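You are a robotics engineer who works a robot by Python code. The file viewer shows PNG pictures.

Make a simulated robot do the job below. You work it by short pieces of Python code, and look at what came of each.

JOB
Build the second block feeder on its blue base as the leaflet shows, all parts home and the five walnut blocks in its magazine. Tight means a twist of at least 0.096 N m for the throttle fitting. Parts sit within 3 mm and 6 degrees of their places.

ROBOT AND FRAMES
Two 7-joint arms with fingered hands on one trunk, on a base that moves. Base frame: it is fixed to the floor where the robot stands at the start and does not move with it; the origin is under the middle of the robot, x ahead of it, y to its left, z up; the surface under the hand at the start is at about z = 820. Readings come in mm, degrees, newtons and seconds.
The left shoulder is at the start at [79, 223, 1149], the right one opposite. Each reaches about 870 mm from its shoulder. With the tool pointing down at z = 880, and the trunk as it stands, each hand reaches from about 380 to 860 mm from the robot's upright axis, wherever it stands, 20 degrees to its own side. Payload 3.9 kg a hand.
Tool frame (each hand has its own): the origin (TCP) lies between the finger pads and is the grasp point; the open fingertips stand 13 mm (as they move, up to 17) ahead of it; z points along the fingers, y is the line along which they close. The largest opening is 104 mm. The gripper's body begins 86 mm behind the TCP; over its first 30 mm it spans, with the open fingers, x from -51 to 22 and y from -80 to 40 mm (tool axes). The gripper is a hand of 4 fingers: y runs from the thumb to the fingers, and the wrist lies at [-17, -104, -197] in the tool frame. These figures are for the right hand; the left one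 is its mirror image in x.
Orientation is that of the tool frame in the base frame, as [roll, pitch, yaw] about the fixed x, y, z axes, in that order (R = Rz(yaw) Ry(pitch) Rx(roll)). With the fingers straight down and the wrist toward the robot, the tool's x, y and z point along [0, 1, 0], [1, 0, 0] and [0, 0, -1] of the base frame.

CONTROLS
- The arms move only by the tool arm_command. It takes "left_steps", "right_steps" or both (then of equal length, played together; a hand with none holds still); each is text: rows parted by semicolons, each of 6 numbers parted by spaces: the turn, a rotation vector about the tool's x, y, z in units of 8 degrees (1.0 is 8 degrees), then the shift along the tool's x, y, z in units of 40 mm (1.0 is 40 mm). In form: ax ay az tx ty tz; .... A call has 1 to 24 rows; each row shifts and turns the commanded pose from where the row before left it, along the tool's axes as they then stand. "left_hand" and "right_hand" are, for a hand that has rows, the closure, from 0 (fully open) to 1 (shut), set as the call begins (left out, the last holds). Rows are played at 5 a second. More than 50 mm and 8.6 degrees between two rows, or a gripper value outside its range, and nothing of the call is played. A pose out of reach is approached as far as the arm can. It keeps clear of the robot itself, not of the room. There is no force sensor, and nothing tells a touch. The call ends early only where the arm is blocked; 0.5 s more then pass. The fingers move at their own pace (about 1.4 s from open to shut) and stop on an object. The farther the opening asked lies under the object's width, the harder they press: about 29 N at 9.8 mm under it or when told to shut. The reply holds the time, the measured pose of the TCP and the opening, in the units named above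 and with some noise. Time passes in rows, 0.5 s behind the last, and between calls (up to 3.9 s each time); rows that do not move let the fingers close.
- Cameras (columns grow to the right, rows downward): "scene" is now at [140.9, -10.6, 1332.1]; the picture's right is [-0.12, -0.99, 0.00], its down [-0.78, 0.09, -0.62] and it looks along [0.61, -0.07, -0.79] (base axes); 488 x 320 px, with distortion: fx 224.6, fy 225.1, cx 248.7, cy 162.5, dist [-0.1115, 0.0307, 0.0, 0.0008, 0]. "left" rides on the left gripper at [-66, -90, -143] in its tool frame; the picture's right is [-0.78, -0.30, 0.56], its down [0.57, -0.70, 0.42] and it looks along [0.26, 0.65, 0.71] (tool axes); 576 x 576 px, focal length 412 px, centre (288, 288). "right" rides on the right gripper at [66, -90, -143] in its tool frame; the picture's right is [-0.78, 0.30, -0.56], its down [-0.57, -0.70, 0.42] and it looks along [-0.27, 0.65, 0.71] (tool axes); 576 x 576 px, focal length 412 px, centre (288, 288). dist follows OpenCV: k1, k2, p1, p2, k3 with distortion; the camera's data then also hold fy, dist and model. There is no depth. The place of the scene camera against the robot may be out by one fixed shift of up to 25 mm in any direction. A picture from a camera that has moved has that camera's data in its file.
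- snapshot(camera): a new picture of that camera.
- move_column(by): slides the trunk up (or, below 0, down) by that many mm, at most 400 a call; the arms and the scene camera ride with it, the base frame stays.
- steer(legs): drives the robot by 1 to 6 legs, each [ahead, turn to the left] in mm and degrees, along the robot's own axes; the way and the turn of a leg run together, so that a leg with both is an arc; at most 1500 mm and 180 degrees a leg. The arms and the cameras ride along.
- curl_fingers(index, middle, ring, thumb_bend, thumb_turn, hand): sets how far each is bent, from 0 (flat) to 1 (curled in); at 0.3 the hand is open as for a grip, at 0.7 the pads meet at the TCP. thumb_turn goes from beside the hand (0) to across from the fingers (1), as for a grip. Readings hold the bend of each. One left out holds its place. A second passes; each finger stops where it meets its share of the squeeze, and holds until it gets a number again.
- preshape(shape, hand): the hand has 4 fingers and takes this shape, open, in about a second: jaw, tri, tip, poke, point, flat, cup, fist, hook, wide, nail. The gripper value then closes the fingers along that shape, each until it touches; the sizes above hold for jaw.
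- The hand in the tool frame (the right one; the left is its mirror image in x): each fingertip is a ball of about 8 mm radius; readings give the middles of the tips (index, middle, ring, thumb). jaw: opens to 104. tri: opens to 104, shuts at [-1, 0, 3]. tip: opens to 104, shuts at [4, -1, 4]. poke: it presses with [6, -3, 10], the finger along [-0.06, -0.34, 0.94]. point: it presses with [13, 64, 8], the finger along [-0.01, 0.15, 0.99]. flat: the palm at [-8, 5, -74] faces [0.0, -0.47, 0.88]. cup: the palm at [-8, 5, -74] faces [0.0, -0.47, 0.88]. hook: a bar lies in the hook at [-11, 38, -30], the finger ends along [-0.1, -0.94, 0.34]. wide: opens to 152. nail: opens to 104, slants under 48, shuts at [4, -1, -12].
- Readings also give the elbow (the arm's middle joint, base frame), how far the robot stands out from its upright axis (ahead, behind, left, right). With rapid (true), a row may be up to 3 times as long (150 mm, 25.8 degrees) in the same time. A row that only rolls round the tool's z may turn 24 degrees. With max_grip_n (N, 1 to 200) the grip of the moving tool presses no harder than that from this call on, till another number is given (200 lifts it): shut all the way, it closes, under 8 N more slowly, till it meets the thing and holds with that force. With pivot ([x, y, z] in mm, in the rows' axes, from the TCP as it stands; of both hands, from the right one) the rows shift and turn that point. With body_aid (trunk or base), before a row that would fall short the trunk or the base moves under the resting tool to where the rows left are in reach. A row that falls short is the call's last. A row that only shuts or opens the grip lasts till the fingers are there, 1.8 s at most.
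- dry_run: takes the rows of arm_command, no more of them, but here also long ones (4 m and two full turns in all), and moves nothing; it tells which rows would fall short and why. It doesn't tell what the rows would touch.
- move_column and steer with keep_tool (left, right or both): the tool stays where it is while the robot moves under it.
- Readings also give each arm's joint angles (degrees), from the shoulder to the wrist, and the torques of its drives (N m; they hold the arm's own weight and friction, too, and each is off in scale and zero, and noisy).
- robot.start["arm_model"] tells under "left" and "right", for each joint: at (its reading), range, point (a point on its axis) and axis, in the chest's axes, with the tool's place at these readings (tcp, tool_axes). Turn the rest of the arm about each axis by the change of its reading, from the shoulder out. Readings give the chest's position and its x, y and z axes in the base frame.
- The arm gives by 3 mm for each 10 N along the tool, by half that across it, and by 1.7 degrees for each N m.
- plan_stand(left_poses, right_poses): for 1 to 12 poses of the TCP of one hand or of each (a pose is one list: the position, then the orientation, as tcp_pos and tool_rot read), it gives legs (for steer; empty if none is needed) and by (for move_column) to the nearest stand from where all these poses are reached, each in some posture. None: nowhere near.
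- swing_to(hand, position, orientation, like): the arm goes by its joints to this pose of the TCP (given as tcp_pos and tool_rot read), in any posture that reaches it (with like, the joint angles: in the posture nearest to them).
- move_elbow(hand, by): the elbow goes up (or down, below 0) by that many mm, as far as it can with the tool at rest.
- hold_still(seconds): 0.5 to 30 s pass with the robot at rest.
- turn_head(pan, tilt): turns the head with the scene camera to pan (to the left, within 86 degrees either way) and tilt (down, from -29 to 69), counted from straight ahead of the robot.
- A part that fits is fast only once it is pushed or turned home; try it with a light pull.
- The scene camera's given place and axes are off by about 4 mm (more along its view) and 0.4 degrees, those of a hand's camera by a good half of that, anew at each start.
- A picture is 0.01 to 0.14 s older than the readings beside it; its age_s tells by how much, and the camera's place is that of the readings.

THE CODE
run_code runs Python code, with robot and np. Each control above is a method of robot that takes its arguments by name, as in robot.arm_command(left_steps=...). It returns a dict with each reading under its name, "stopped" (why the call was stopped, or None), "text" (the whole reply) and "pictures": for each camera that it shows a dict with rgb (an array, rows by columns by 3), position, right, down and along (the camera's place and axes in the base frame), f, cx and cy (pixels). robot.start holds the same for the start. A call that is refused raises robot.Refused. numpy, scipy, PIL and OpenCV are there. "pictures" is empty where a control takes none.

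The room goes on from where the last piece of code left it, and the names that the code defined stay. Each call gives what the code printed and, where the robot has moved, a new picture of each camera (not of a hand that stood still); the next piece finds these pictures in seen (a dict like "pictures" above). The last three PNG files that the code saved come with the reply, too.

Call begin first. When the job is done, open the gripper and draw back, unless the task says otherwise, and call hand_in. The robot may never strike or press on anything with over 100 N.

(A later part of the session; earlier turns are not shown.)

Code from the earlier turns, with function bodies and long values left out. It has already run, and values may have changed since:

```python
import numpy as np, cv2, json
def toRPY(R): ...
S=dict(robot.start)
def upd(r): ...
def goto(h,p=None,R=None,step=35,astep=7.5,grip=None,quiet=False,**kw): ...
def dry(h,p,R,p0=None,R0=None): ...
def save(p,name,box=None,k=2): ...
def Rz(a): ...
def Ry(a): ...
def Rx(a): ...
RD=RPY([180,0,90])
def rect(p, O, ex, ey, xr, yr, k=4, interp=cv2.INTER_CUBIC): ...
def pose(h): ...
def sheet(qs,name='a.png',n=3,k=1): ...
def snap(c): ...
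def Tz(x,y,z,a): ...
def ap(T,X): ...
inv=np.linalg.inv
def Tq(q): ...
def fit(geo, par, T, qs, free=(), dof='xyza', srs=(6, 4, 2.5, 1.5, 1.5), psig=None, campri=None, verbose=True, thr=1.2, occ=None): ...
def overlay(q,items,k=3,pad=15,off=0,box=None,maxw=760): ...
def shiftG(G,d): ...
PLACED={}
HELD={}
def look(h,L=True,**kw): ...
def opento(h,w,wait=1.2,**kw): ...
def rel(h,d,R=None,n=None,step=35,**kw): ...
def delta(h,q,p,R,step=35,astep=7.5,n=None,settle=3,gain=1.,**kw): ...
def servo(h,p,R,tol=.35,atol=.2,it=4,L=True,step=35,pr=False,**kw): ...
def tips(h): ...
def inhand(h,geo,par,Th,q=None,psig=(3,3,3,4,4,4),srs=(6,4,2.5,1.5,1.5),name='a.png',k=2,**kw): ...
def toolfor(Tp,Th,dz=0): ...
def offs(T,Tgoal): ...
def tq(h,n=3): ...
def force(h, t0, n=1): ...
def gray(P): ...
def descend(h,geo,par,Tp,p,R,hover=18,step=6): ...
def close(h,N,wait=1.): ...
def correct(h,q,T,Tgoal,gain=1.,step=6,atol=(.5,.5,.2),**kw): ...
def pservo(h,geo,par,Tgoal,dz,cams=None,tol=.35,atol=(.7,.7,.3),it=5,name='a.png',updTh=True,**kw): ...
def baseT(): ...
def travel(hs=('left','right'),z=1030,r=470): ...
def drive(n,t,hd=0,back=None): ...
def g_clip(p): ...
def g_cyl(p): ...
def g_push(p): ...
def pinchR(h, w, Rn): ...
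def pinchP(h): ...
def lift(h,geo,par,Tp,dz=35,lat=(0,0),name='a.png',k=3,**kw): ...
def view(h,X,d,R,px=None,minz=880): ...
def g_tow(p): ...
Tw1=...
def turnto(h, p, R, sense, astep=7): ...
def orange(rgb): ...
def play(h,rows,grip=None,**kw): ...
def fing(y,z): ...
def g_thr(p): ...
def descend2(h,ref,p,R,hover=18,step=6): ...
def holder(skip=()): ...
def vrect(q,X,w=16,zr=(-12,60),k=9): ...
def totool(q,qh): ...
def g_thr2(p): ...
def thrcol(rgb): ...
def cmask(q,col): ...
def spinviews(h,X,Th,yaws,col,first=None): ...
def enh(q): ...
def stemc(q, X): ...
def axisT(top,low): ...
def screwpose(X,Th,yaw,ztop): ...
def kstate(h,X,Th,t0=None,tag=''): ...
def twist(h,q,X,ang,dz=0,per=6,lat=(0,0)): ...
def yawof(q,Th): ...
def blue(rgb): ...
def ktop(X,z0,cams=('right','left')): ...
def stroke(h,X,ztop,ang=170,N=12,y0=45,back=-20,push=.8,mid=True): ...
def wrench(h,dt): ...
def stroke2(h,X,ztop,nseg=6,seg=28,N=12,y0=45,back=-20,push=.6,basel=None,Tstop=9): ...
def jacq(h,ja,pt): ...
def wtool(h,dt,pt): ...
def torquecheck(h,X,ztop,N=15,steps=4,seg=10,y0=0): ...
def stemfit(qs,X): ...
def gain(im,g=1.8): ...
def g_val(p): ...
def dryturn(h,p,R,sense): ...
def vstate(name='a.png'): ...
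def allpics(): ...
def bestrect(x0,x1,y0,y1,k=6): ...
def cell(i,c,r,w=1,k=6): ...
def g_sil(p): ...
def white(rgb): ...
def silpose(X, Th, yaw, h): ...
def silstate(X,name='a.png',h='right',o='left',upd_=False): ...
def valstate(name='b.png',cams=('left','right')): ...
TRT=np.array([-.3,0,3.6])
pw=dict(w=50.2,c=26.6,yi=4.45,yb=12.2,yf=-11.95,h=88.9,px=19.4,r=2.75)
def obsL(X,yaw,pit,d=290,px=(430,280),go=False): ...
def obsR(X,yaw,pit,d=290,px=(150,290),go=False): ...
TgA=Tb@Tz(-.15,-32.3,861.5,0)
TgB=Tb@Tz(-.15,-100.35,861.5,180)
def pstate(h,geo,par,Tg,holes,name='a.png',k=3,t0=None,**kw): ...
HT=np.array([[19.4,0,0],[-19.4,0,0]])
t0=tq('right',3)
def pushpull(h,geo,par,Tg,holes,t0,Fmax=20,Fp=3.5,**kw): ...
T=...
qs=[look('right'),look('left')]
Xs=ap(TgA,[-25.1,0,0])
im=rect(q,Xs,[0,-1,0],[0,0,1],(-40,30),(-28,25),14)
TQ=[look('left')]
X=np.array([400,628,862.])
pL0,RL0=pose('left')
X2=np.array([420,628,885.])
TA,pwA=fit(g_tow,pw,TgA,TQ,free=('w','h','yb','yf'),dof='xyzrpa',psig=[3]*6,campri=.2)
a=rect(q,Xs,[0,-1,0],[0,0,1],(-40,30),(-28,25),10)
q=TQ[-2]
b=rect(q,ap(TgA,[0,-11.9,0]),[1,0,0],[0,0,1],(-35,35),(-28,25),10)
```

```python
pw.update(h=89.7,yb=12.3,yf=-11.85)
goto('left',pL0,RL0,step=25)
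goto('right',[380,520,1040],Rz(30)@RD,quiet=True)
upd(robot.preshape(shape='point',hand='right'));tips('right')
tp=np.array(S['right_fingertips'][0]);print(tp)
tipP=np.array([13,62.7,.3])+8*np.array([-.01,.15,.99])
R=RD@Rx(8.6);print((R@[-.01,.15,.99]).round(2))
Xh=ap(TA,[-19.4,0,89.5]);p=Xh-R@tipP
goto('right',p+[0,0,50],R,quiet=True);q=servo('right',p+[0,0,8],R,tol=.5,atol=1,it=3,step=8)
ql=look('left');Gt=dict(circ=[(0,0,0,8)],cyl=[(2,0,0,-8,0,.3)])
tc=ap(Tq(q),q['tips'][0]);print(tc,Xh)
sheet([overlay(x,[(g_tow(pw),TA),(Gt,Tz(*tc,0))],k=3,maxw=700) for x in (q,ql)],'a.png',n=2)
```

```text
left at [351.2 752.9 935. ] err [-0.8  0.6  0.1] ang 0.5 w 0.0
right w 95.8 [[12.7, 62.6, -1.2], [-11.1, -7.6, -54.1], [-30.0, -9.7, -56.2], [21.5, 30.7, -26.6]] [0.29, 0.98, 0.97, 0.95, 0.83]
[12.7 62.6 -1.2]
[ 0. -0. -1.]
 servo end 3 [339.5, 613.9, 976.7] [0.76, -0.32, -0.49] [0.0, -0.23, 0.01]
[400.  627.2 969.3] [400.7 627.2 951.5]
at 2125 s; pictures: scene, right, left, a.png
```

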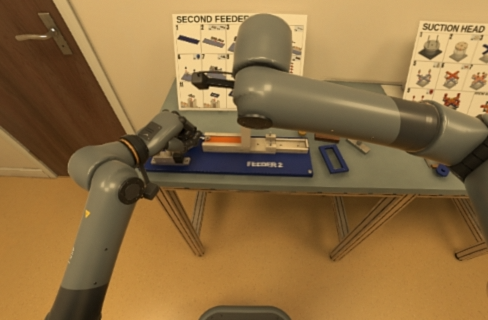

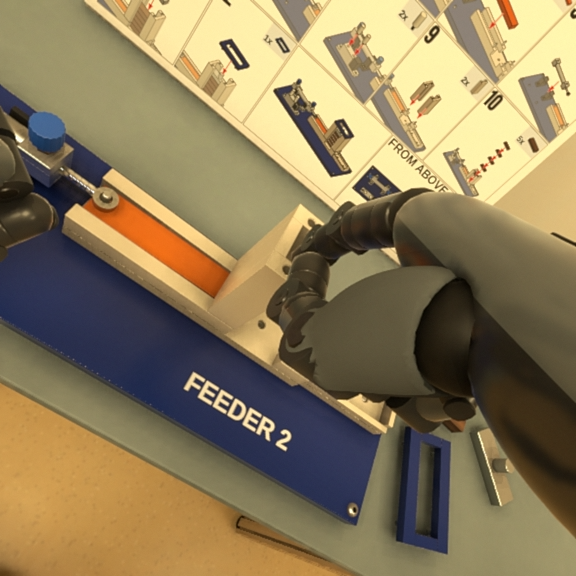

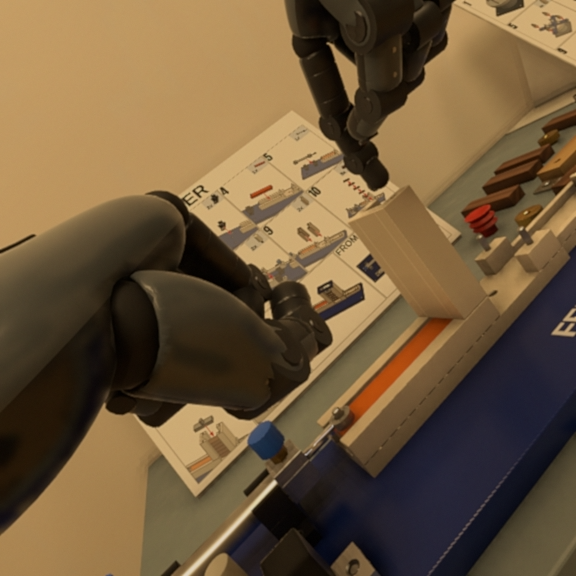

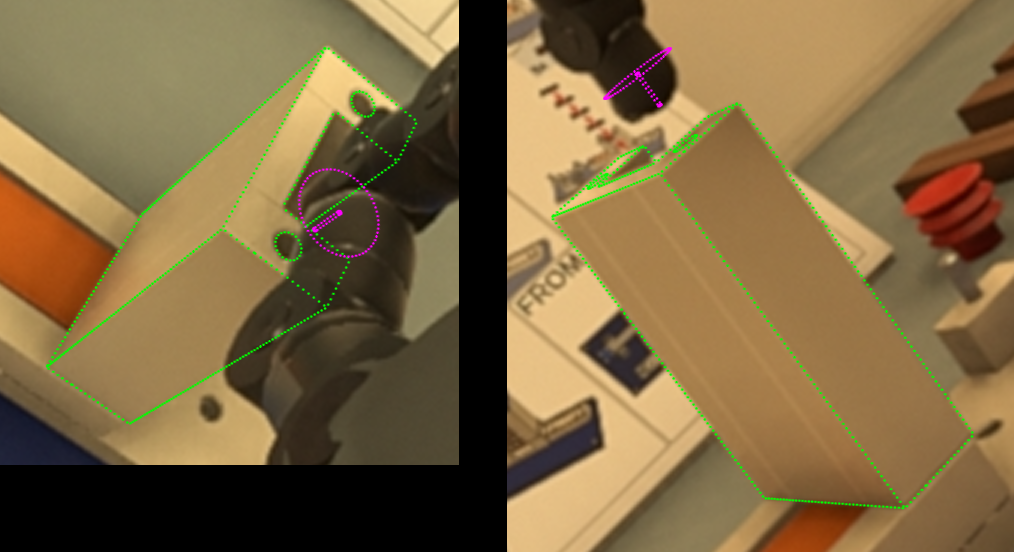

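```python
rel('right',[0,0,25],step=10)
R=Rz(85)@RD@Rx(8.6);Xh=ap(TA,[-19.4,-3,89.5]);p=Xh-R@tipP
print(dry('right',p,R)[:50])
goto('right',p+[0,0,35],R,quiet=True);q=servo('right',p+[0,0,9],R,tol=.5,atol=1,it=3,step=8)
t0=tq('right',3);rel('right',[0,0,-6],step=3)
for i in range(18):
    F=force('right',t0,2)
    rel('right',[-.1*F[0],-.1*F[1],-2.5],step=2.5);F=force('right',t0,2);q=look('right');tc=ap(inv(TA),ap(Tq(q),q['tips'][0]))
    print(F,'tip on tower',tc.round(1),q['tips'][0])
    if F[2]<-45 or abs(tc[0]+19.4)>3.5 or abs(tc[1]+3)>6: break
ql=look('left');save(overlay(ql,[(g_tow(pw),TA)],k=3,box=(270,80,520,330)),'a.png',k=1)
rel('right',[0,0,2.5*i+12],step=4);rel('right',[0,0,40],step=15)
```

```text
every row is in reach
right fingertips at the last
 servo end 2 [408.2, 561.0, 978.2] [0.1, -0.31, 0.02] [-0.24, -0.14, -0.08]
[-0.  -0.1 -0.1] tip on tower [-19.   -5.3  99.4] [13.2 61.  -1.5]
[-0.7  0.  -4.4] tip on tower [-19.2  -2.3  97.6] [13.  63.5 -0.4]
[-0.5  0.  -6.5] tip on tower [-18.9  -2.   97.6] [13.  63.5 -0.4]
[ -1.1  -0.5 -11.3] tip on tower [-18.7  -1.6  96.8] [12.7 63.9  0. ]
[ -0.6  -0.1 -13.8] tip on tower [-19.   -1.6  96. ] [12.8 63.7  0.6]
[ -0.1  -0.8 -17.7] tip on tower [-19.1  -1.4  97.1] [13.  62.5  0. ]
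[  0.2  -0.2 -20.5] tip on tower [-18.7  -0.4  97. ] [12.7 63.6 -0.1]
[ -0.1  -0.5 -24.6] tip on tower [-19.5  -0.5  96.5] [13.5 62.9  0.4]
[  0.   -0.3 -28.2] tip on tower [-19.   -0.5  96.9] [13.  63.3 -0.3]
[  0.4  -1.  -32.2] tip on tower [-19.9   0.8  96.8] [13.9 63.9 -0.2]
[  0.1  -0.5 -35.7] tip on tower [-19.9   0.8  96.7] [13.9 63.9 -0.2]
[  0.3  -1.  -39.4] tip on tower [-19.3   0.8  97.2] [13.2 63.  -0.7]
[  0.4  -0.8 -43.6] tip on tower [-18.9   1.4  96.5] [12.8 63.6 -0.1]
[  0.4  -0.3 -47.1] tip on tower [-18.8   1.7  96.5] [12.8 63.6 -0.1]
at 2161 s; pictures: scene, right, a.png
```

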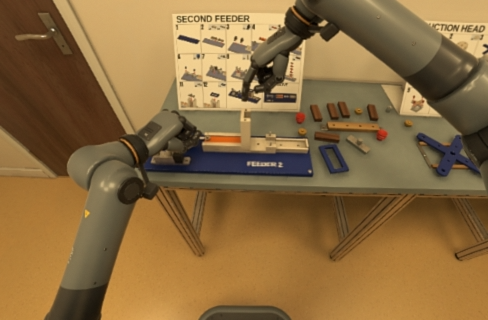

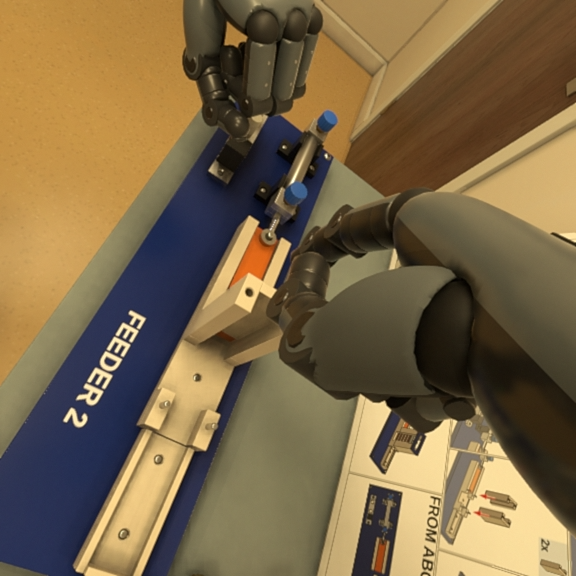

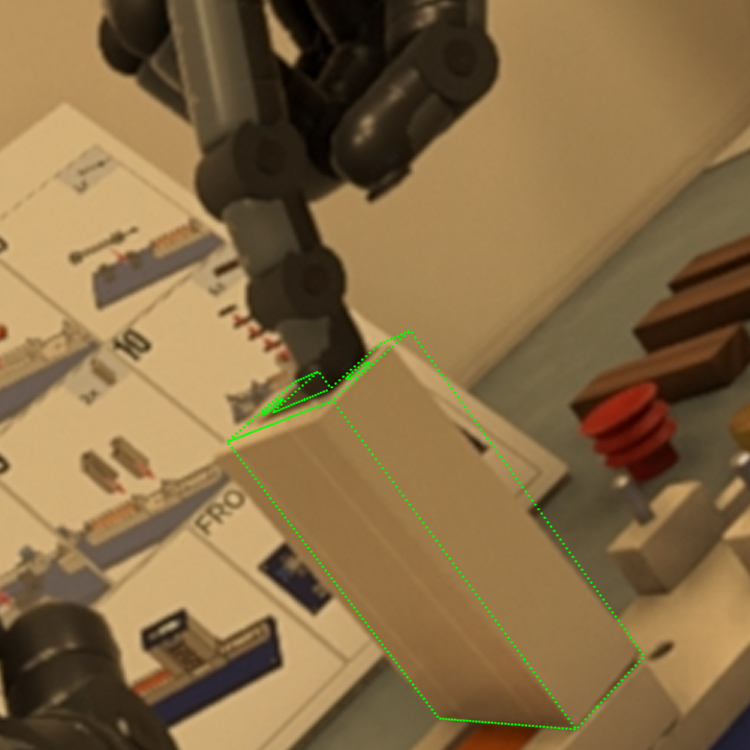

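```python
qs=[look('right'),look('left')]
TA,_=fit(g_tow,pw,TgA,qs,dof='xyzrpa',psig=[3]*6,campri=.2,srs=(9,6,4,2.5,1.5,1.5));print(offs(TA,TgA))
R=Rz(-.3)@RD;p=ap(TA,[0,.6,75])-R@TRT
goto('right',p+[0,-20,70],R,quiet=True)
upd(robot.preshape(shape='tri',hand='right'));opento('right',68,1.5)
q=servo('right',p+[0,0,28],R,tol=.5,atol=.5,it=3,step=10);delta('right',q,p,R,step=6)
q=look('right');print(q['tcp']-p);t0=tq('right',3)
close('right',29);q=look('right');HELD['right']=(g_tow(pw),inv(Tq(q))@TA)
T,e,a,F=pstate('right',g_tow,pw,TgA,HT,t0=t0)
for i in range(4):
    rel('right',[-.12*F[0],-.12*F[1],1.2],step=2);T,e,a,F=pstate('right',g_tow,pw,TgA,HT,t0=t0)
    if F[2]>4 or e[2]>2.2: break
```

```text
fit n [217, 183] inl 0.81 med 0.18 pos [420.11, 627.55, 861.78] rpy [-0.08, -0.17, -0.23] sd [0.2, 0.18, 0.2, 0.1, 0.08, 0.15] {} off 0.0
(array([0.3, 0. , 0.3]), array([-0.1, -0.2,  0.1]))
 servo end 3 [419.4, 628.4, 968.1] [-0.51, -0.12, -0.25] [-0.09, 0.1, 0.27]
[ 0.5 -0.9  0.4]
right w 38.9 [[8.5, 28.2, 3.8], [-11.1, 29.0, 4.1], [-29.3, -5.4, -62.9], [-1.2, -30.7, 2.8]] [0.54, 0.54, 1.0, 0.6, 1.0]
e [-0.1, -0.0, 0.9] a [0.1, -0.3, 0.3] holes [[-0.1, 0.1, 1.0], [-0.1, -0.1, 0.8]] F [0.2, 0.0, 0.5] inh 78.3
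e [0.2, 0.2, 1.7] a [0.1, -0.4, 0.2] holes [[0.2, 0.3, 1.9], [0.2, 0.2, 1.6]] F [-0.1, 0.1, 0.7] inh 78.1
e [0.4, 0.2, 3.0] a [0.1, -0.3, -0.0] holes [[0.4, 0.2, 3.1], [0.4, 0.2, 2.9]] F [0.2, 0.1, 0.9] inh 78.2
at 2178 s; pictures: scene, right, a.png
```

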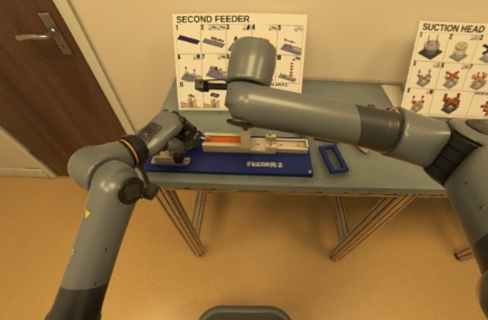

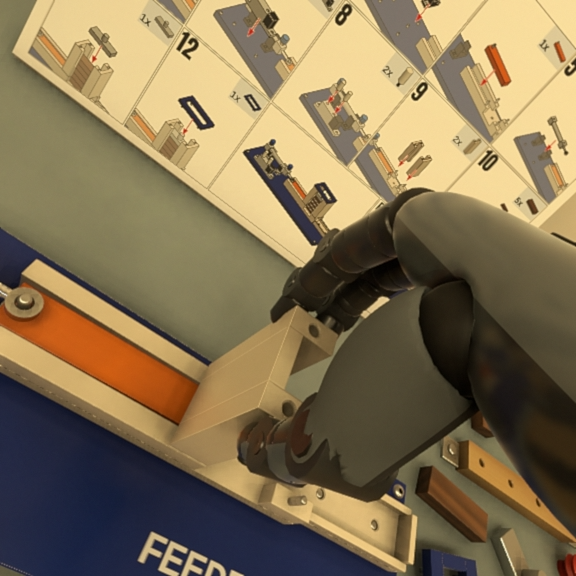

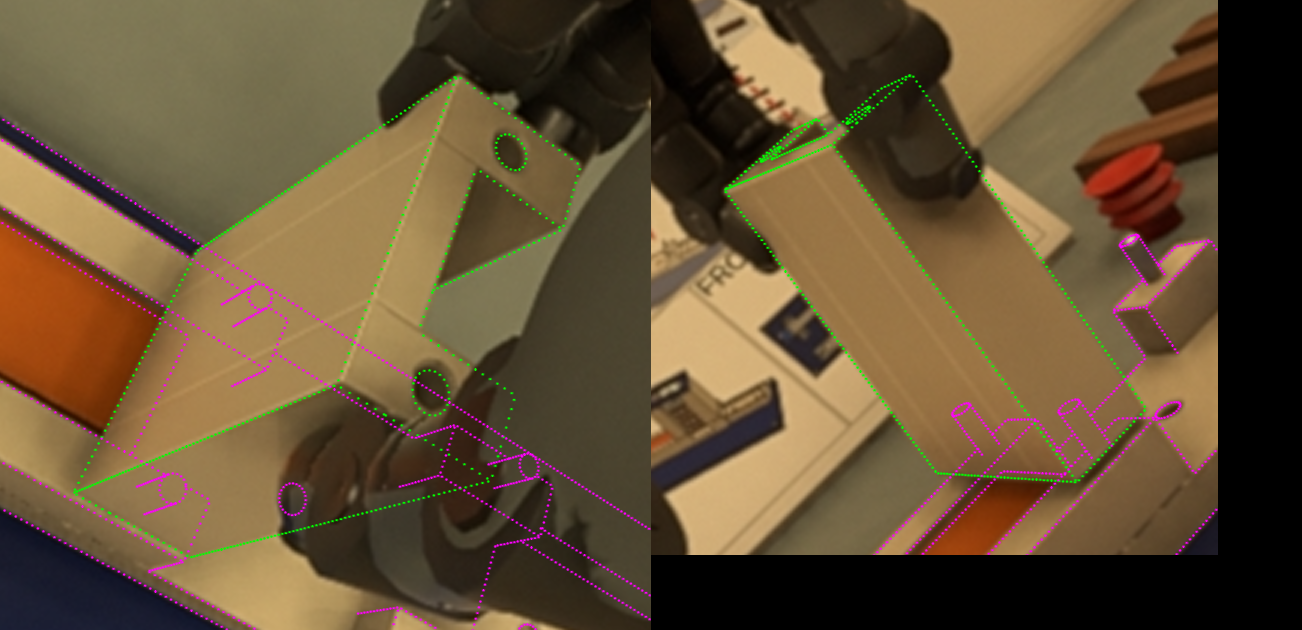

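```python
for i in range(7):
    lat=-.4*e[:2] if e[2]>1.2 else -.12*F[:2]
    rel('right',[lat[0],lat[1],-2.],step=2);T,e,a,F=pstate('right',g_tow,pw,TgA,HT,t0=t0,name=None)
    if F[2]<-10: break
rel('right',[0,0,4],step=2)
opento('right',68,1.5);HELD.pop('right')
rel('right',[0,0,35],step=8);rel('right',[0,-20,50],step=20)
qs=[look('right'),look('left')]
TA,_=fit(g_tow,pw,TgA,qs,dof='xyzrpa',psig=[3]*6,campri=.2);print(offs(TA,TgA))
upd(robot.preshape(shape='fist',hand='right'))
travel(('right',),z=1060);goto('left',[340,790,1020],Rz(-15)@RD,quiet=True);travel(('left',),z=1060)
drive(-130,-400)
print(dry('left',[355,-261,899],Rz(78.6)@RD))
```

```text
e [-0.3, -0.1, 1.8] a [-1.2, -0.5, -0.9] holes [[-0.3, -0.4, 1.9], [-0.3, 0.2, 1.6]] F [0.9, 0.8, -0.8] inh 78.1
e [-0.2, -0.2, 0.7] a [-0.9, -0.4, -1.0] holes [[-0.2, -0.5, 0.9], [-0.2, 0.2, 0.6]] F [0.4, 1.1, -2.7] inh 78.4
e [-0.3, -0.0, 0.8] a [-0.5, -0.5, -1.0] holes [[-0.3, -0.4, 1.0], [-0.3, 0.3, 0.7]] F [0.1, 1.6, -7.0] inh 78.0
e [-0.1, 0.2, 0.7] a [-0.3, -0.6, -0.1] holes [[-0.1, 0.2, 0.8], [-0.1, 0.3, 0.5]] F [-0.9, 1.3, -9.2] inh 77.9
e [-0.2, 0.2, 0.6] a [-0.2, -0.5, -0.1] holes [[-0.2, 0.2, 0.8], [-0.2, 0.3, 0.5]] F [-0.3, 1.7, -12.1] inh 77.7
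fit n [201, 185] inl 0.83 med 0.24 pos [420.14, 627.48, 861.68] rpy [0.04, -0.14, -0.32] sd [0.26, 0.18, 0.21, 0.08, 0.14, 0.12] {} off 0.1
(array([ 0.4, -0. ,  0.2]), array([ 0. , -0.1, -0. ]))
base [ -90.  -392.5    3.1] [515.0, 235.0, 497.0, 568.0]
left hand would fall short: row 1, 2, 3 (row 1: joint 4, 6 at its end (1 is at the shoulder); short by 18.0 mm and 7.0 degrees; another posture of the arm reaches the last pose; with body_aid the robot looks for a place from which the rows are in reach)
left fingertips at the last pose, as now bent (base frame): [[242.0, -378.0, 955.0], [225.0, -369.0, 955.0], [207.0, -361.0, 960.0], [264.0, -367.0, 918.0]]
at 2211 s; pictures: scene, right, left
```

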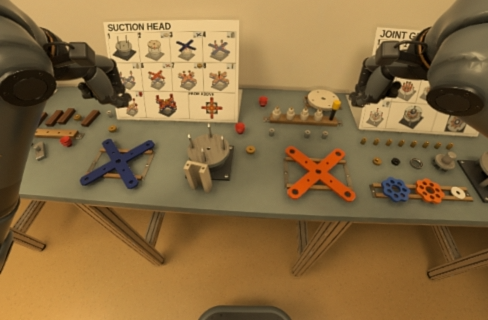

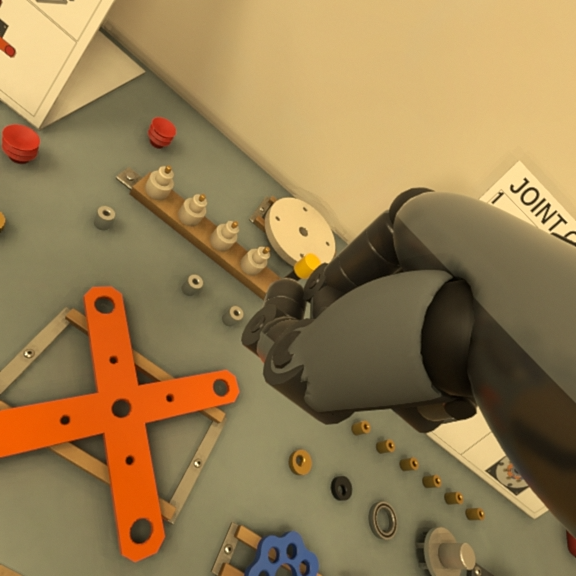

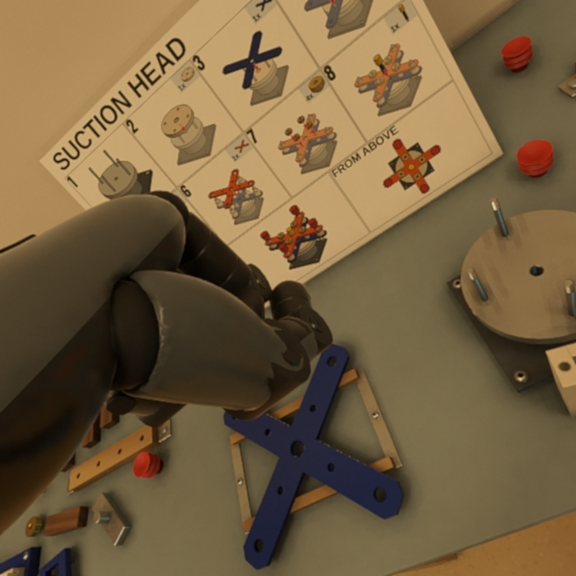

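```python
PLACED['towA']=shiftG(g_tow(pw),[.1,-32.4,861.75])
drive(-170,-570)
print(dry('left',[355,-261,899],Rz(78.6)@RD)[:300])
X=np.array([355,-261,870.]);TV=[]
for yaw,pit,d in [(0,0,300),(40,0,300),(75,0,300)]:
    q=view('left',X,d,Rz(yaw)@Ry(pit)@RD,(430,280),minz=960)
    if q: TV.append(q)
Tw1b,pw1=fit(g_tow,pw,Tw1,TV,dof='xyza',campri=.7,psig=[5,5,1,1,1,5])
sheet([overlay(q,[(g_tow(pw1),Tw1b)],k=3,maxw=600,off=o) for q,o in zip(TV,fit.off)],'a.png',n=3)
```

```text
base [-166.3 -565.8    0.2] [515.0, 235.0, 499.0, 567.0]
every row is in reach
left fingertips at the last pose, as now bent (base frame): [[243.0, -378.0, 956.0], [226.0, -370.0, 956.0], [208.0, -362.0, 960.0], [265.0, -368.0, 919.0]]
skip [ 256.6 -246.8  980.5] left hand would fall short: row 2, 3 (row 2: joint 4, 6 at its end (1 is at the shoulder); short by 5.0 mm and 2.0 degre
fit n [288, 275] inl 0.80 med 0.21 pos [355.96, -260.87, 819.96] rpy [0.0, 0.0, -101.39] sd [0.51, 0.52, 0.5, 0.12] {} off 0.3
at 2224 s; pictures: scene, right, left, a.png
```

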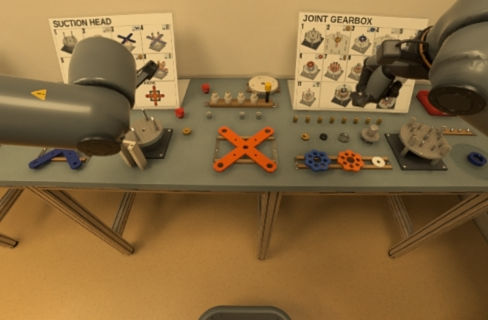

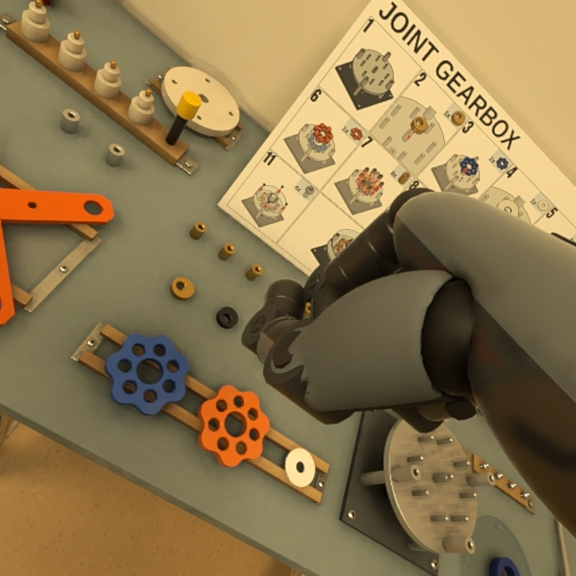

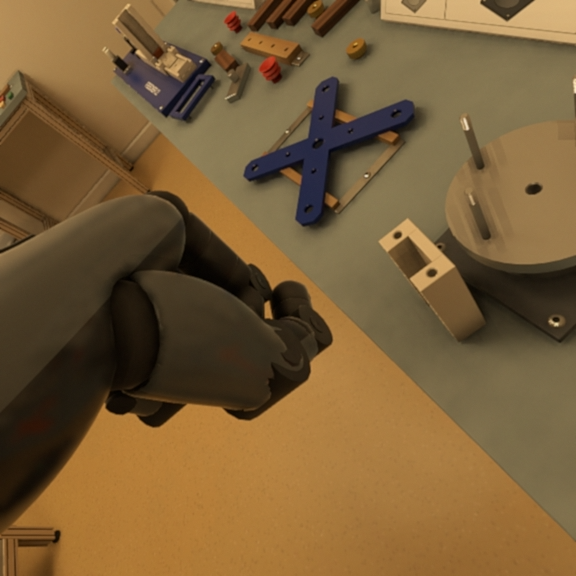

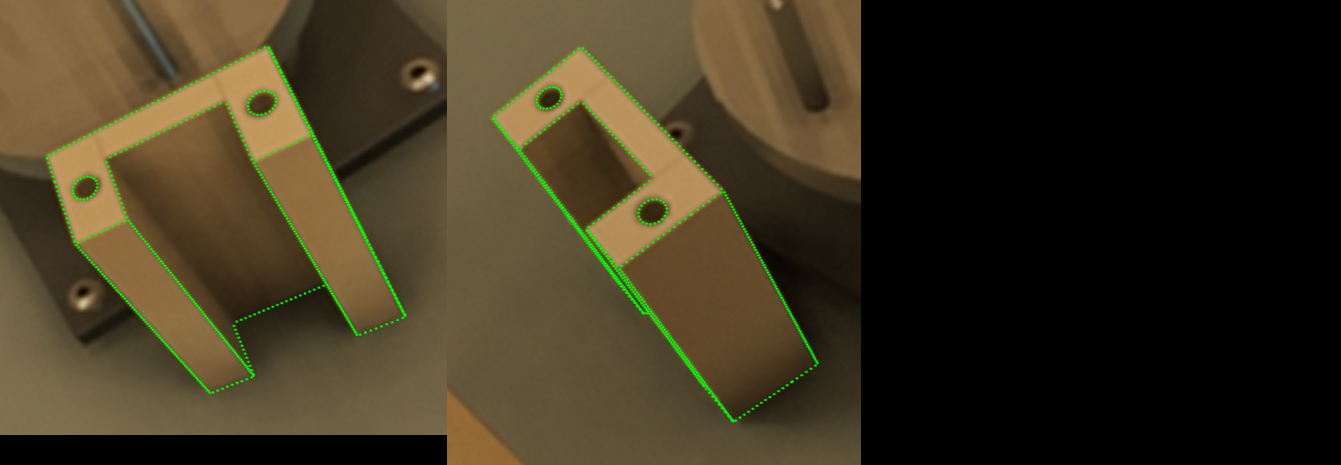

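```python
R=Rz(78.6)@RD;p=ap(Tw1b,[0,.2,75.5])-R@np.array([.8,0,3.6])
goto('left',p+[0,0,90],R,quiet=True)
upd(robot.preshape(shape='tri',hand='left'));opento('left',68,1.5);tips('left')
goto('left',p+[0,0,45],R,step=15)
q=descend('left',g_tow,pw,Tw1b,p,R,hover=26)
e=q['tcp']-p
if abs(e[:2]).max()>.7: delta('left',q,p,R,gain=.8)
close('left',29)
Th=lift('left',g_tow,pw,Tw1b,dz=50,k=3)
```

```text
left w 69.1 [[-10.9, 40.9, 3.9], [11.3, 41.5, 4.2], [30.7, -7.3, -54.6], [-0.1, -42.6, 3.1]] [0.44, 0.44, 0.95, 0.43, 0.99]
left at [ 356.1 -259.7  943.1] err [-0.8  1.4 -0.9] ang 0.1 w 69.1
 servo end 1 [356.6, -260.9, 925.2] [-0.32, 0.18, 0.15] [0.06, 0.02, -0.04]
!! left hand out of reach, approached as far as the arm can: row 3 (row 3: joint 1, 2 at its end (1 is at the shoulder); short by 6.0 mm and 0.0 degrees)
 at [-1.1  0.2 16.3] F [-0.5 -0.3  1.3]
!! left hand out of reach, approached as far as the arm can: row 1 (row 1: joint 1, 2 at its end (1 is at the shoulder); short by 10.0 mm and 0.0 degrees)
left w 39.1 [[-9.6, 28.2, 4.1], [11.0, 27.3, 2.8], [29.8, -5.3, -64.5], [1.0, -31.9, 2.8]] [0.55, 0.55, 1.0, 0.6, 1.0]
 moved by grip [-0.2 -2.8 -2.3] [-0.8 -0.6 -1.2]
fit n [166] inl 0.83 med 0.23 pos [355.54, -259.58, 865.69] rpy [-0.92, -0.54, -101.2] sd [0.13, 0.2, 0.59, 0.17, 0.08, 0.14] {} 
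 in hand [0.76, -0.08, 94.74] change [-0.64, 0.17, -1.72] [-0.09, 0.07, 1.43]
left w 39.1 [[-9.6, 28.2, 4.1], [11.0, 27.3, 2.8], [30.0, -4.0, -64.4], [-1.2, -32.1, 2.7]] [0.55, 0.55, 1.0, 0.6, 1.0]
at 2238 s; pictures: scene, left, a.png
```

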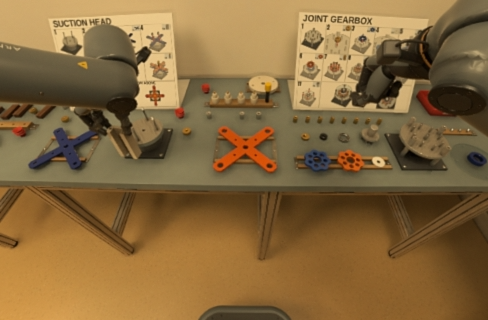

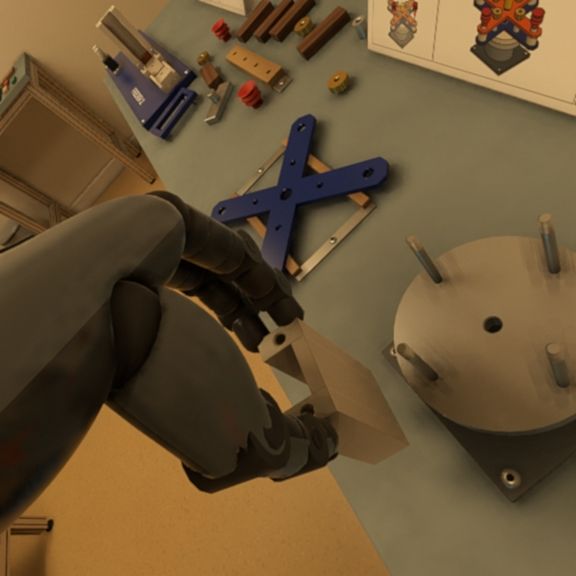

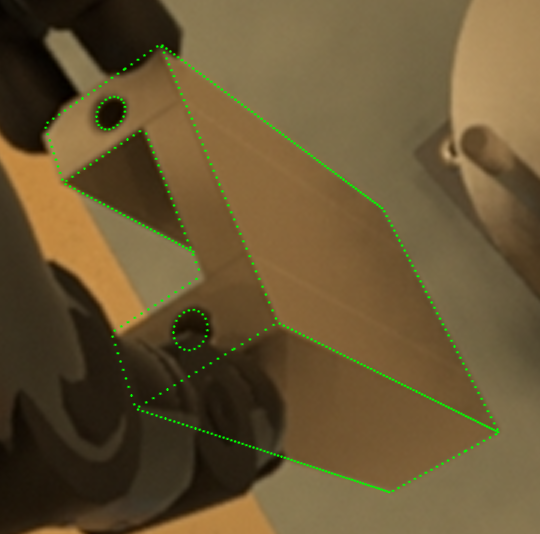

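```python
q=look('left',L=False);T=Tq(q)@HELD['left'][1];print(T[2,3])
t0=tq('left',1)
upd(robot.move_column(by=-40))
q=look('left',L=False);T,_=fit(g_tow,pw,Tq(q)@HELD['left'][1],[q],dof='xyzrpa',psig=(3,3,3,4,4,4));print(q['tcp'],T[:3,3])
HELD['left']=(g_tow(pw),inv(Tq(q))@T)
correct('left',q,T,Tw1b@Tz(0,0,3,0))
for i in range(5):
    rel('left',[0,0,-1.5],step=2);F=force('left',t0,2);print(F,pose('left')[0])
    if F[2]<-2: break
q=look('left',L=False);T,_=fit(g_tow,pw,Tq(q)@HELD['left'][1],[q],dof='xyzrpa',psig=(3,3,3,4,4,4))
save(overlay(q,[(g_tow(pw),T)],k=3,maxw=700),'a.png',k=1)
```

```text
865.6916328761741
fit n [161] inl 0.80 med 0.21 pos [354.87, -259.06, 824.88] rpy [-0.51, -0.99, -101.02] sd [0.12, 0.23, 0.63, 0.19, 0.1, 0.16] {} 
[ 355.7 -258.5  921. ] [ 354.9 -259.1  824.9]
[ 0.3  0.3 -0.1] [ 356.  -262.4  917.1]
[0.1 0.3 0.4] [ 356.  -261.8  915.6]
[0.1 0.4 0. ] [ 355.7 -262.8  913.1]
[0.1 0.8 0. ] [ 356.  -261.6  912. ]
[ 0.5  0.1 -2.7] [ 356.3 -261.7  911.3]
fit n [150] inl 0.83 med 0.16 pos [357.17, -260.72, 815.42] rpy [0.67, -0.17, -102.71] sd [0.1, 0.21, 0.54, 0.18, 0.1, 0.15] {}
at 2245 s; pictures: scene, right, left, a.png
```

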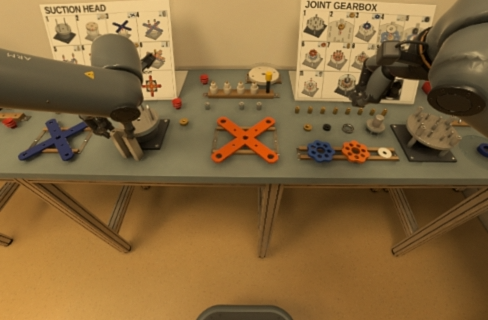

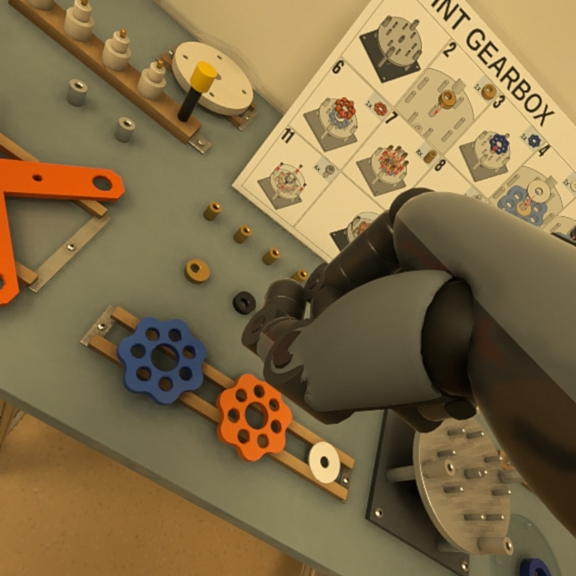

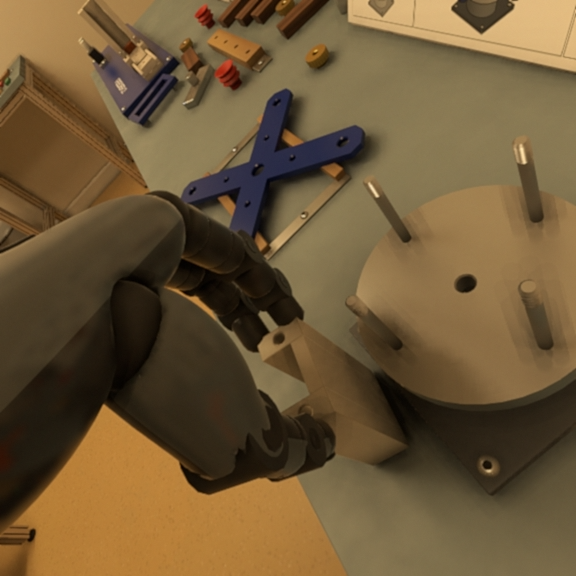

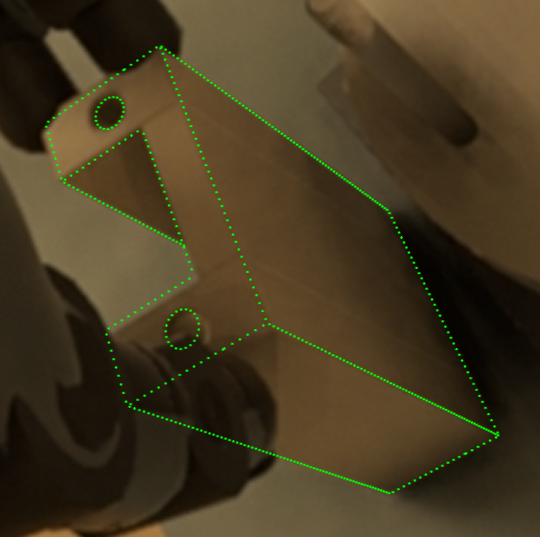

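```python
opento('left',68,1.5);HELD.pop('left')
q=look('left',L=False);T0=Tz(T[0,3],T[1,3],819.7,-102.5)
Tw1c,_=fit(g_tow,pw,T0,[q],dof='xya',psig=[5,5,1,1,1,5])
R=Rz(toRPY(Tw1c[:3,:3])[2]+180)@RD;p=ap(Tw1c,[0,.2,75.5])-R@np.array([.8,0,3.6])
print(p,dry('left',p,R)[:100])
delta('left',q,p,R,step=5);q=look('left',ref=(g_tow(pw),Tw1c),sig=.8);e=q['tcp']-p;print(e)
if abs(e[:2]).max()>.7: delta('left',q,p,R,gain=.8);q=look('left',ref=(g_tow(pw),Tw1c),sig=.8);e=q['tcp']-p;print(e)
if abs(e).max()<2.5:
    close('left',29)
    Th=lift('left',g_tow,pw,Tw1c,dz=50,k=3)
```

```text
fit n [181] inl 0.64 med 0.39 pos [356.09, -264.29, 819.7] rpy [0.0, 0.0, -102.09] sd [0.05, 0.09, 0.12] {} 
[ 357.1 -264.5  898.8] every row is in reach
left fingertips at the last pose, as now bent (base frame): [[271.0, -345.0, 8
[-0.4  0.1  1.3]
left w 39.4 [[-9.4, 28.7, 4.4], [10.8, 28.9, 2.6], [30.1, -5.0, -64.0], [-0.3, -31.1, 3.4]] [0.54, 0.54, 1.0, 0.6, 1.0]
 moved by grip [-0.6 -1.2 -1.7] [-0.4  0.1 -0.1]
fit n [130] inl 0.85 med 0.11 pos [352.99, -262.3, 867.06] rpy [-0.99, 0.16, -102.34] sd [0.14, 0.23, 0.66, 0.17, 0.08, 0.15] {} 
 in hand [3.37, 0.45, 83.03] change [-0.62, -1.3, -1.17] [-0.58, 0.05, -0.12]
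left w 39.4 [[-9.4, 28.7, 4.4], [10.8, 28.9, 2.6], [30.1, -5.0, -64.0], [-0.3, -31.1, 3.4]] [0.54, 0.54, 1.0, 0.6, 1.0]
at 2254 s; pictures: scene, left, a.png
```

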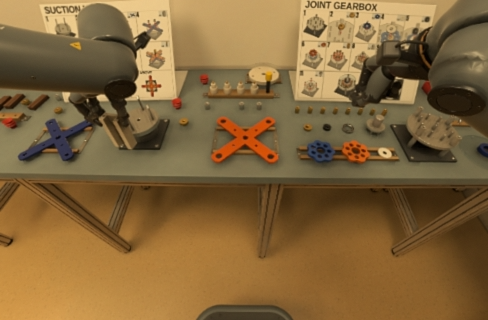

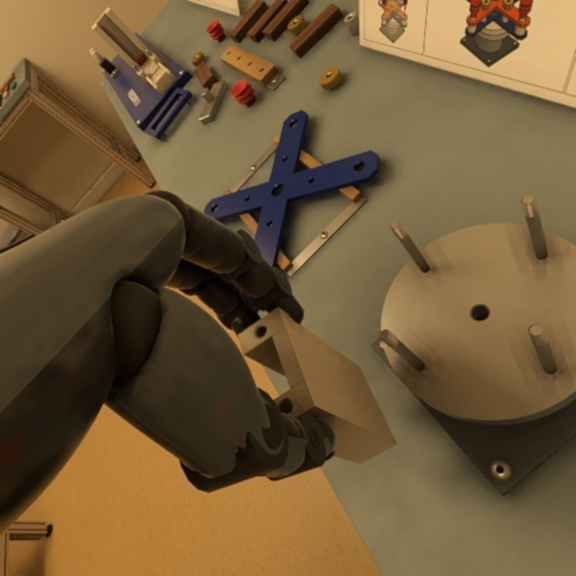

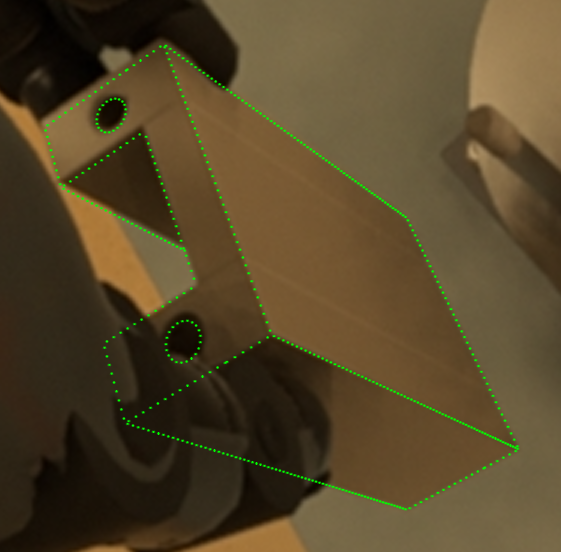

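```python
rel('left',[-8,0,60],step=20);upd(robot.move_column(by=40));rel('left',[0,0,35])
b=baseT();print(pose('left')[0],b)
turnto('left',[b[0]+500,b[1]+260,1085],RD,-1)
Th=inhand('left',g_tow,pw,HELD['left'][1],name=None);tips('left')
travel(('right',),z=1060)
drive(-140,540)
Th=inhand('left',g_tow,pw,HELD['left'][1],name='a.png');tips('left')
X=np.array([420,560,890.])
for yaw,pit in [(30,-38),(45,-35)]: obsR(X,yaw,pit,300)
```

```text
[ 350.2 -261.8 1083.8] [-166.4 -565.7    0.2]
left turned -78 [-1.  -1.1  1.6] [-0.4 -0.1  0.2] [-41.6, 114.8, 58.0, 132.0, 85.7, -62.1, 58.3]
fit n [123] inl 0.83 med 0.23 pos [332.31, -305.43, 1005.57] rpy [-0.24, -0.13, 179.51] sd [0.28, 0.26, 0.99, 0.15, 0.2, 0.17] {} 
 in hand [1.91, -0.55, 81.04] change [0.99, 1.44, 2.01] [0.16, -0.28, -0.22]
left w 38.7 [[-9.4, 28.7, 4.4], [10.9, 29.2, 3.4], [30.1, -5.0, -64.0], [-0.3, -31.1, 3.4]] [0.53, 0.54, 1.0, 0.6, 1.0]
base [-134.5  536.5   -0.9] [565.0, 235.0, 559.0, 558.0]
fit n [118] inl 0.89 med 0.15 pos [367.15, 785.17, 1005.85] rpy [-0.42, -0.04, 178.5] sd [0.23, 0.21, 0.77, 0.12, 0.2, 0.19] {} 
 in hand [1.46, -0.69, 80.18] change [0.14, 0.44, 0.87] [0.26, 0.17, 0.36]
left w 38.4 [[-9.4, 28.7, 4.4], [10.9, 29.2, 3.4], [30.1, -5.0, -64.0], [-0.5, -30.1, 3.3]] [0.54, 0.54, 1.0, 0.6, 1.0]
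30 -38 [345. 442. 940.] az 30 el 21 [226. 338. 916.] [ 394.  481. 1068.] right hand would fall 
45 -35 [380. 429. 947.] az 45 el 24 [277. 310. 925.] [ 436.  469. 1076.] every row is in reach
at 2274 s; pictures: scene, right, left, a.png
```

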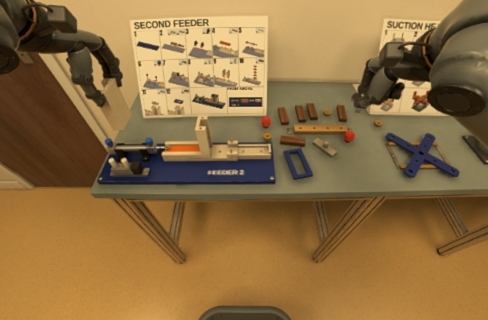

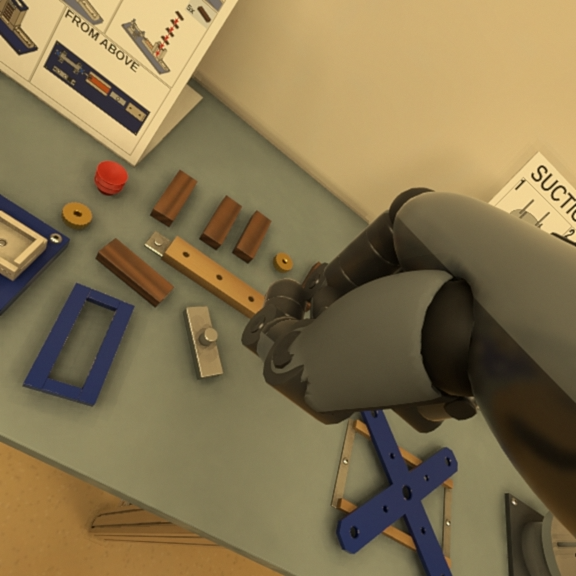

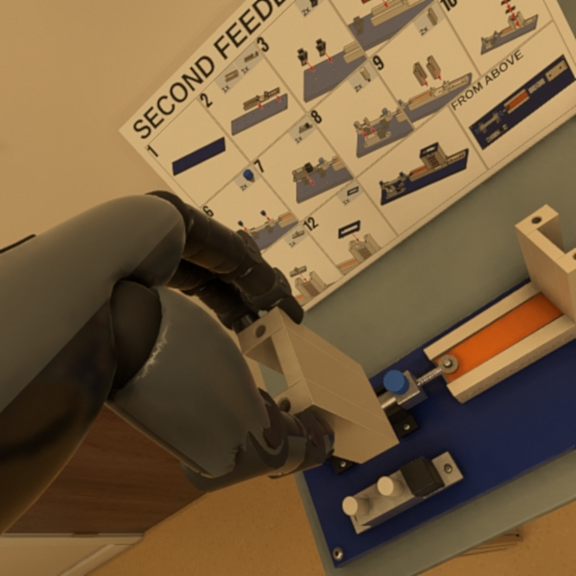

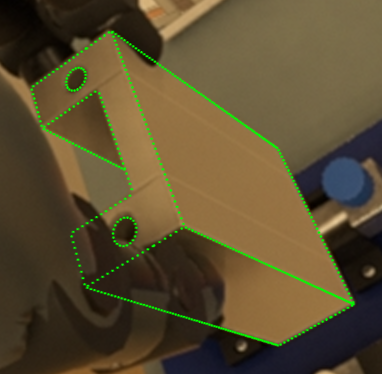

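```python
obsR(X,45,-35,300,go=True)
p,R=toolfor(TgB,HELD['left'][1],45);print(p,dry('left',p-[0,0,50],R)[:80])
goto('left',[p[0],p[1],1085],R,quiet=True);goto('left',p,R,step=15)
T,qs=pservo('left',g_tow,pw,TgB,30,it=1,name=None,k=3)
T,qs=pservo('left',g_tow,pw,TgB,18,it=3,name='a.png',k=3,atol=(.6,.6,.7),tol=.5);tips('left')
```

```text
45 -35 [380. 429. 947.] az 45 el 24 [277. 310. 925.] [ 436.  469. 1076.] every row is in reach

right at [380.3 428.8 947. ] err [0.5 0.1 0.3] ang 0.3 w 0.0
[420.  558.6 986.7] left hand would fall short: row 4, 5 (row 4: joint 1, 2 at its end (1 is at the 
!! left hand out of reach, approached as far as the arm can: row 6 (row 6: joint 1, 2 at its end (1 is at the shoulder); short by 19.0 mm and 0.0 degrees)
!! left hand out of reach, approached as far as the arm can: row 1 (row 1: joint 1, 2 at its end (1 is at the shoulder); short by 12.0 mm and 0.0 degrees)
left at [ 405.7  607.5 1083.6] err [-14.3  48.9  96.9] ang 0.2 w 38.4
 part 0 [14.09, -49.57, 111.67] [-0.15, 0.09, -0.28]
!! left hand out of reach, approached as far as the arm can: row 1 (row 1: joint 1, 2 at its end (1 is at the shoulder); short by 5.0 mm and 0.0 degrees)
 part 1 [13.92, -49.69, 110.27] [-0.15, 0.09, -0.23]
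 part 0 [13.95, -49.67, 122.27] [-0.15, 0.08, -0.23]
!! left hand out of reach, approached as far as the arm can: row 1 (row 1: joint 1, 2 at its end (1 is at the shoulder); short by 4.0 mm and 0.0 degrees)
 part 1 [14.21, -49.37, 120.76] [0.04, -0.06, -0.06]
!! left hand out of reach, approached as far as the arm can: row 1 (row 1: joint 1, 2 at its end (1 is at the shoulder); short by 5.0 mm and 0.0 degrees)
 part 2 [14.62, -49.33, 120.1] [0.01, -0.06, -0.15]
!! left hand out of reach, approached as far as the arm can: row 1 (row 1: joint 1, 2 at its end (1 is at the shoulder); short by 5.0 mm and 0.0 degrees)
 part 3 [14.4, -49.3, 119.97] [-0.02, -0.06, -0.11]
left w 38.4 [[-9.4, 28.7, 4.4], [10.9, 29.2, 3.4], [30.1, -5.0, -64.0], [-0.5, -30.1, 3.3]] [0.54, 0.54, 1.0, 0.6, 1.0]
at 2282 s; pictures: scene, right, left, a.png
```

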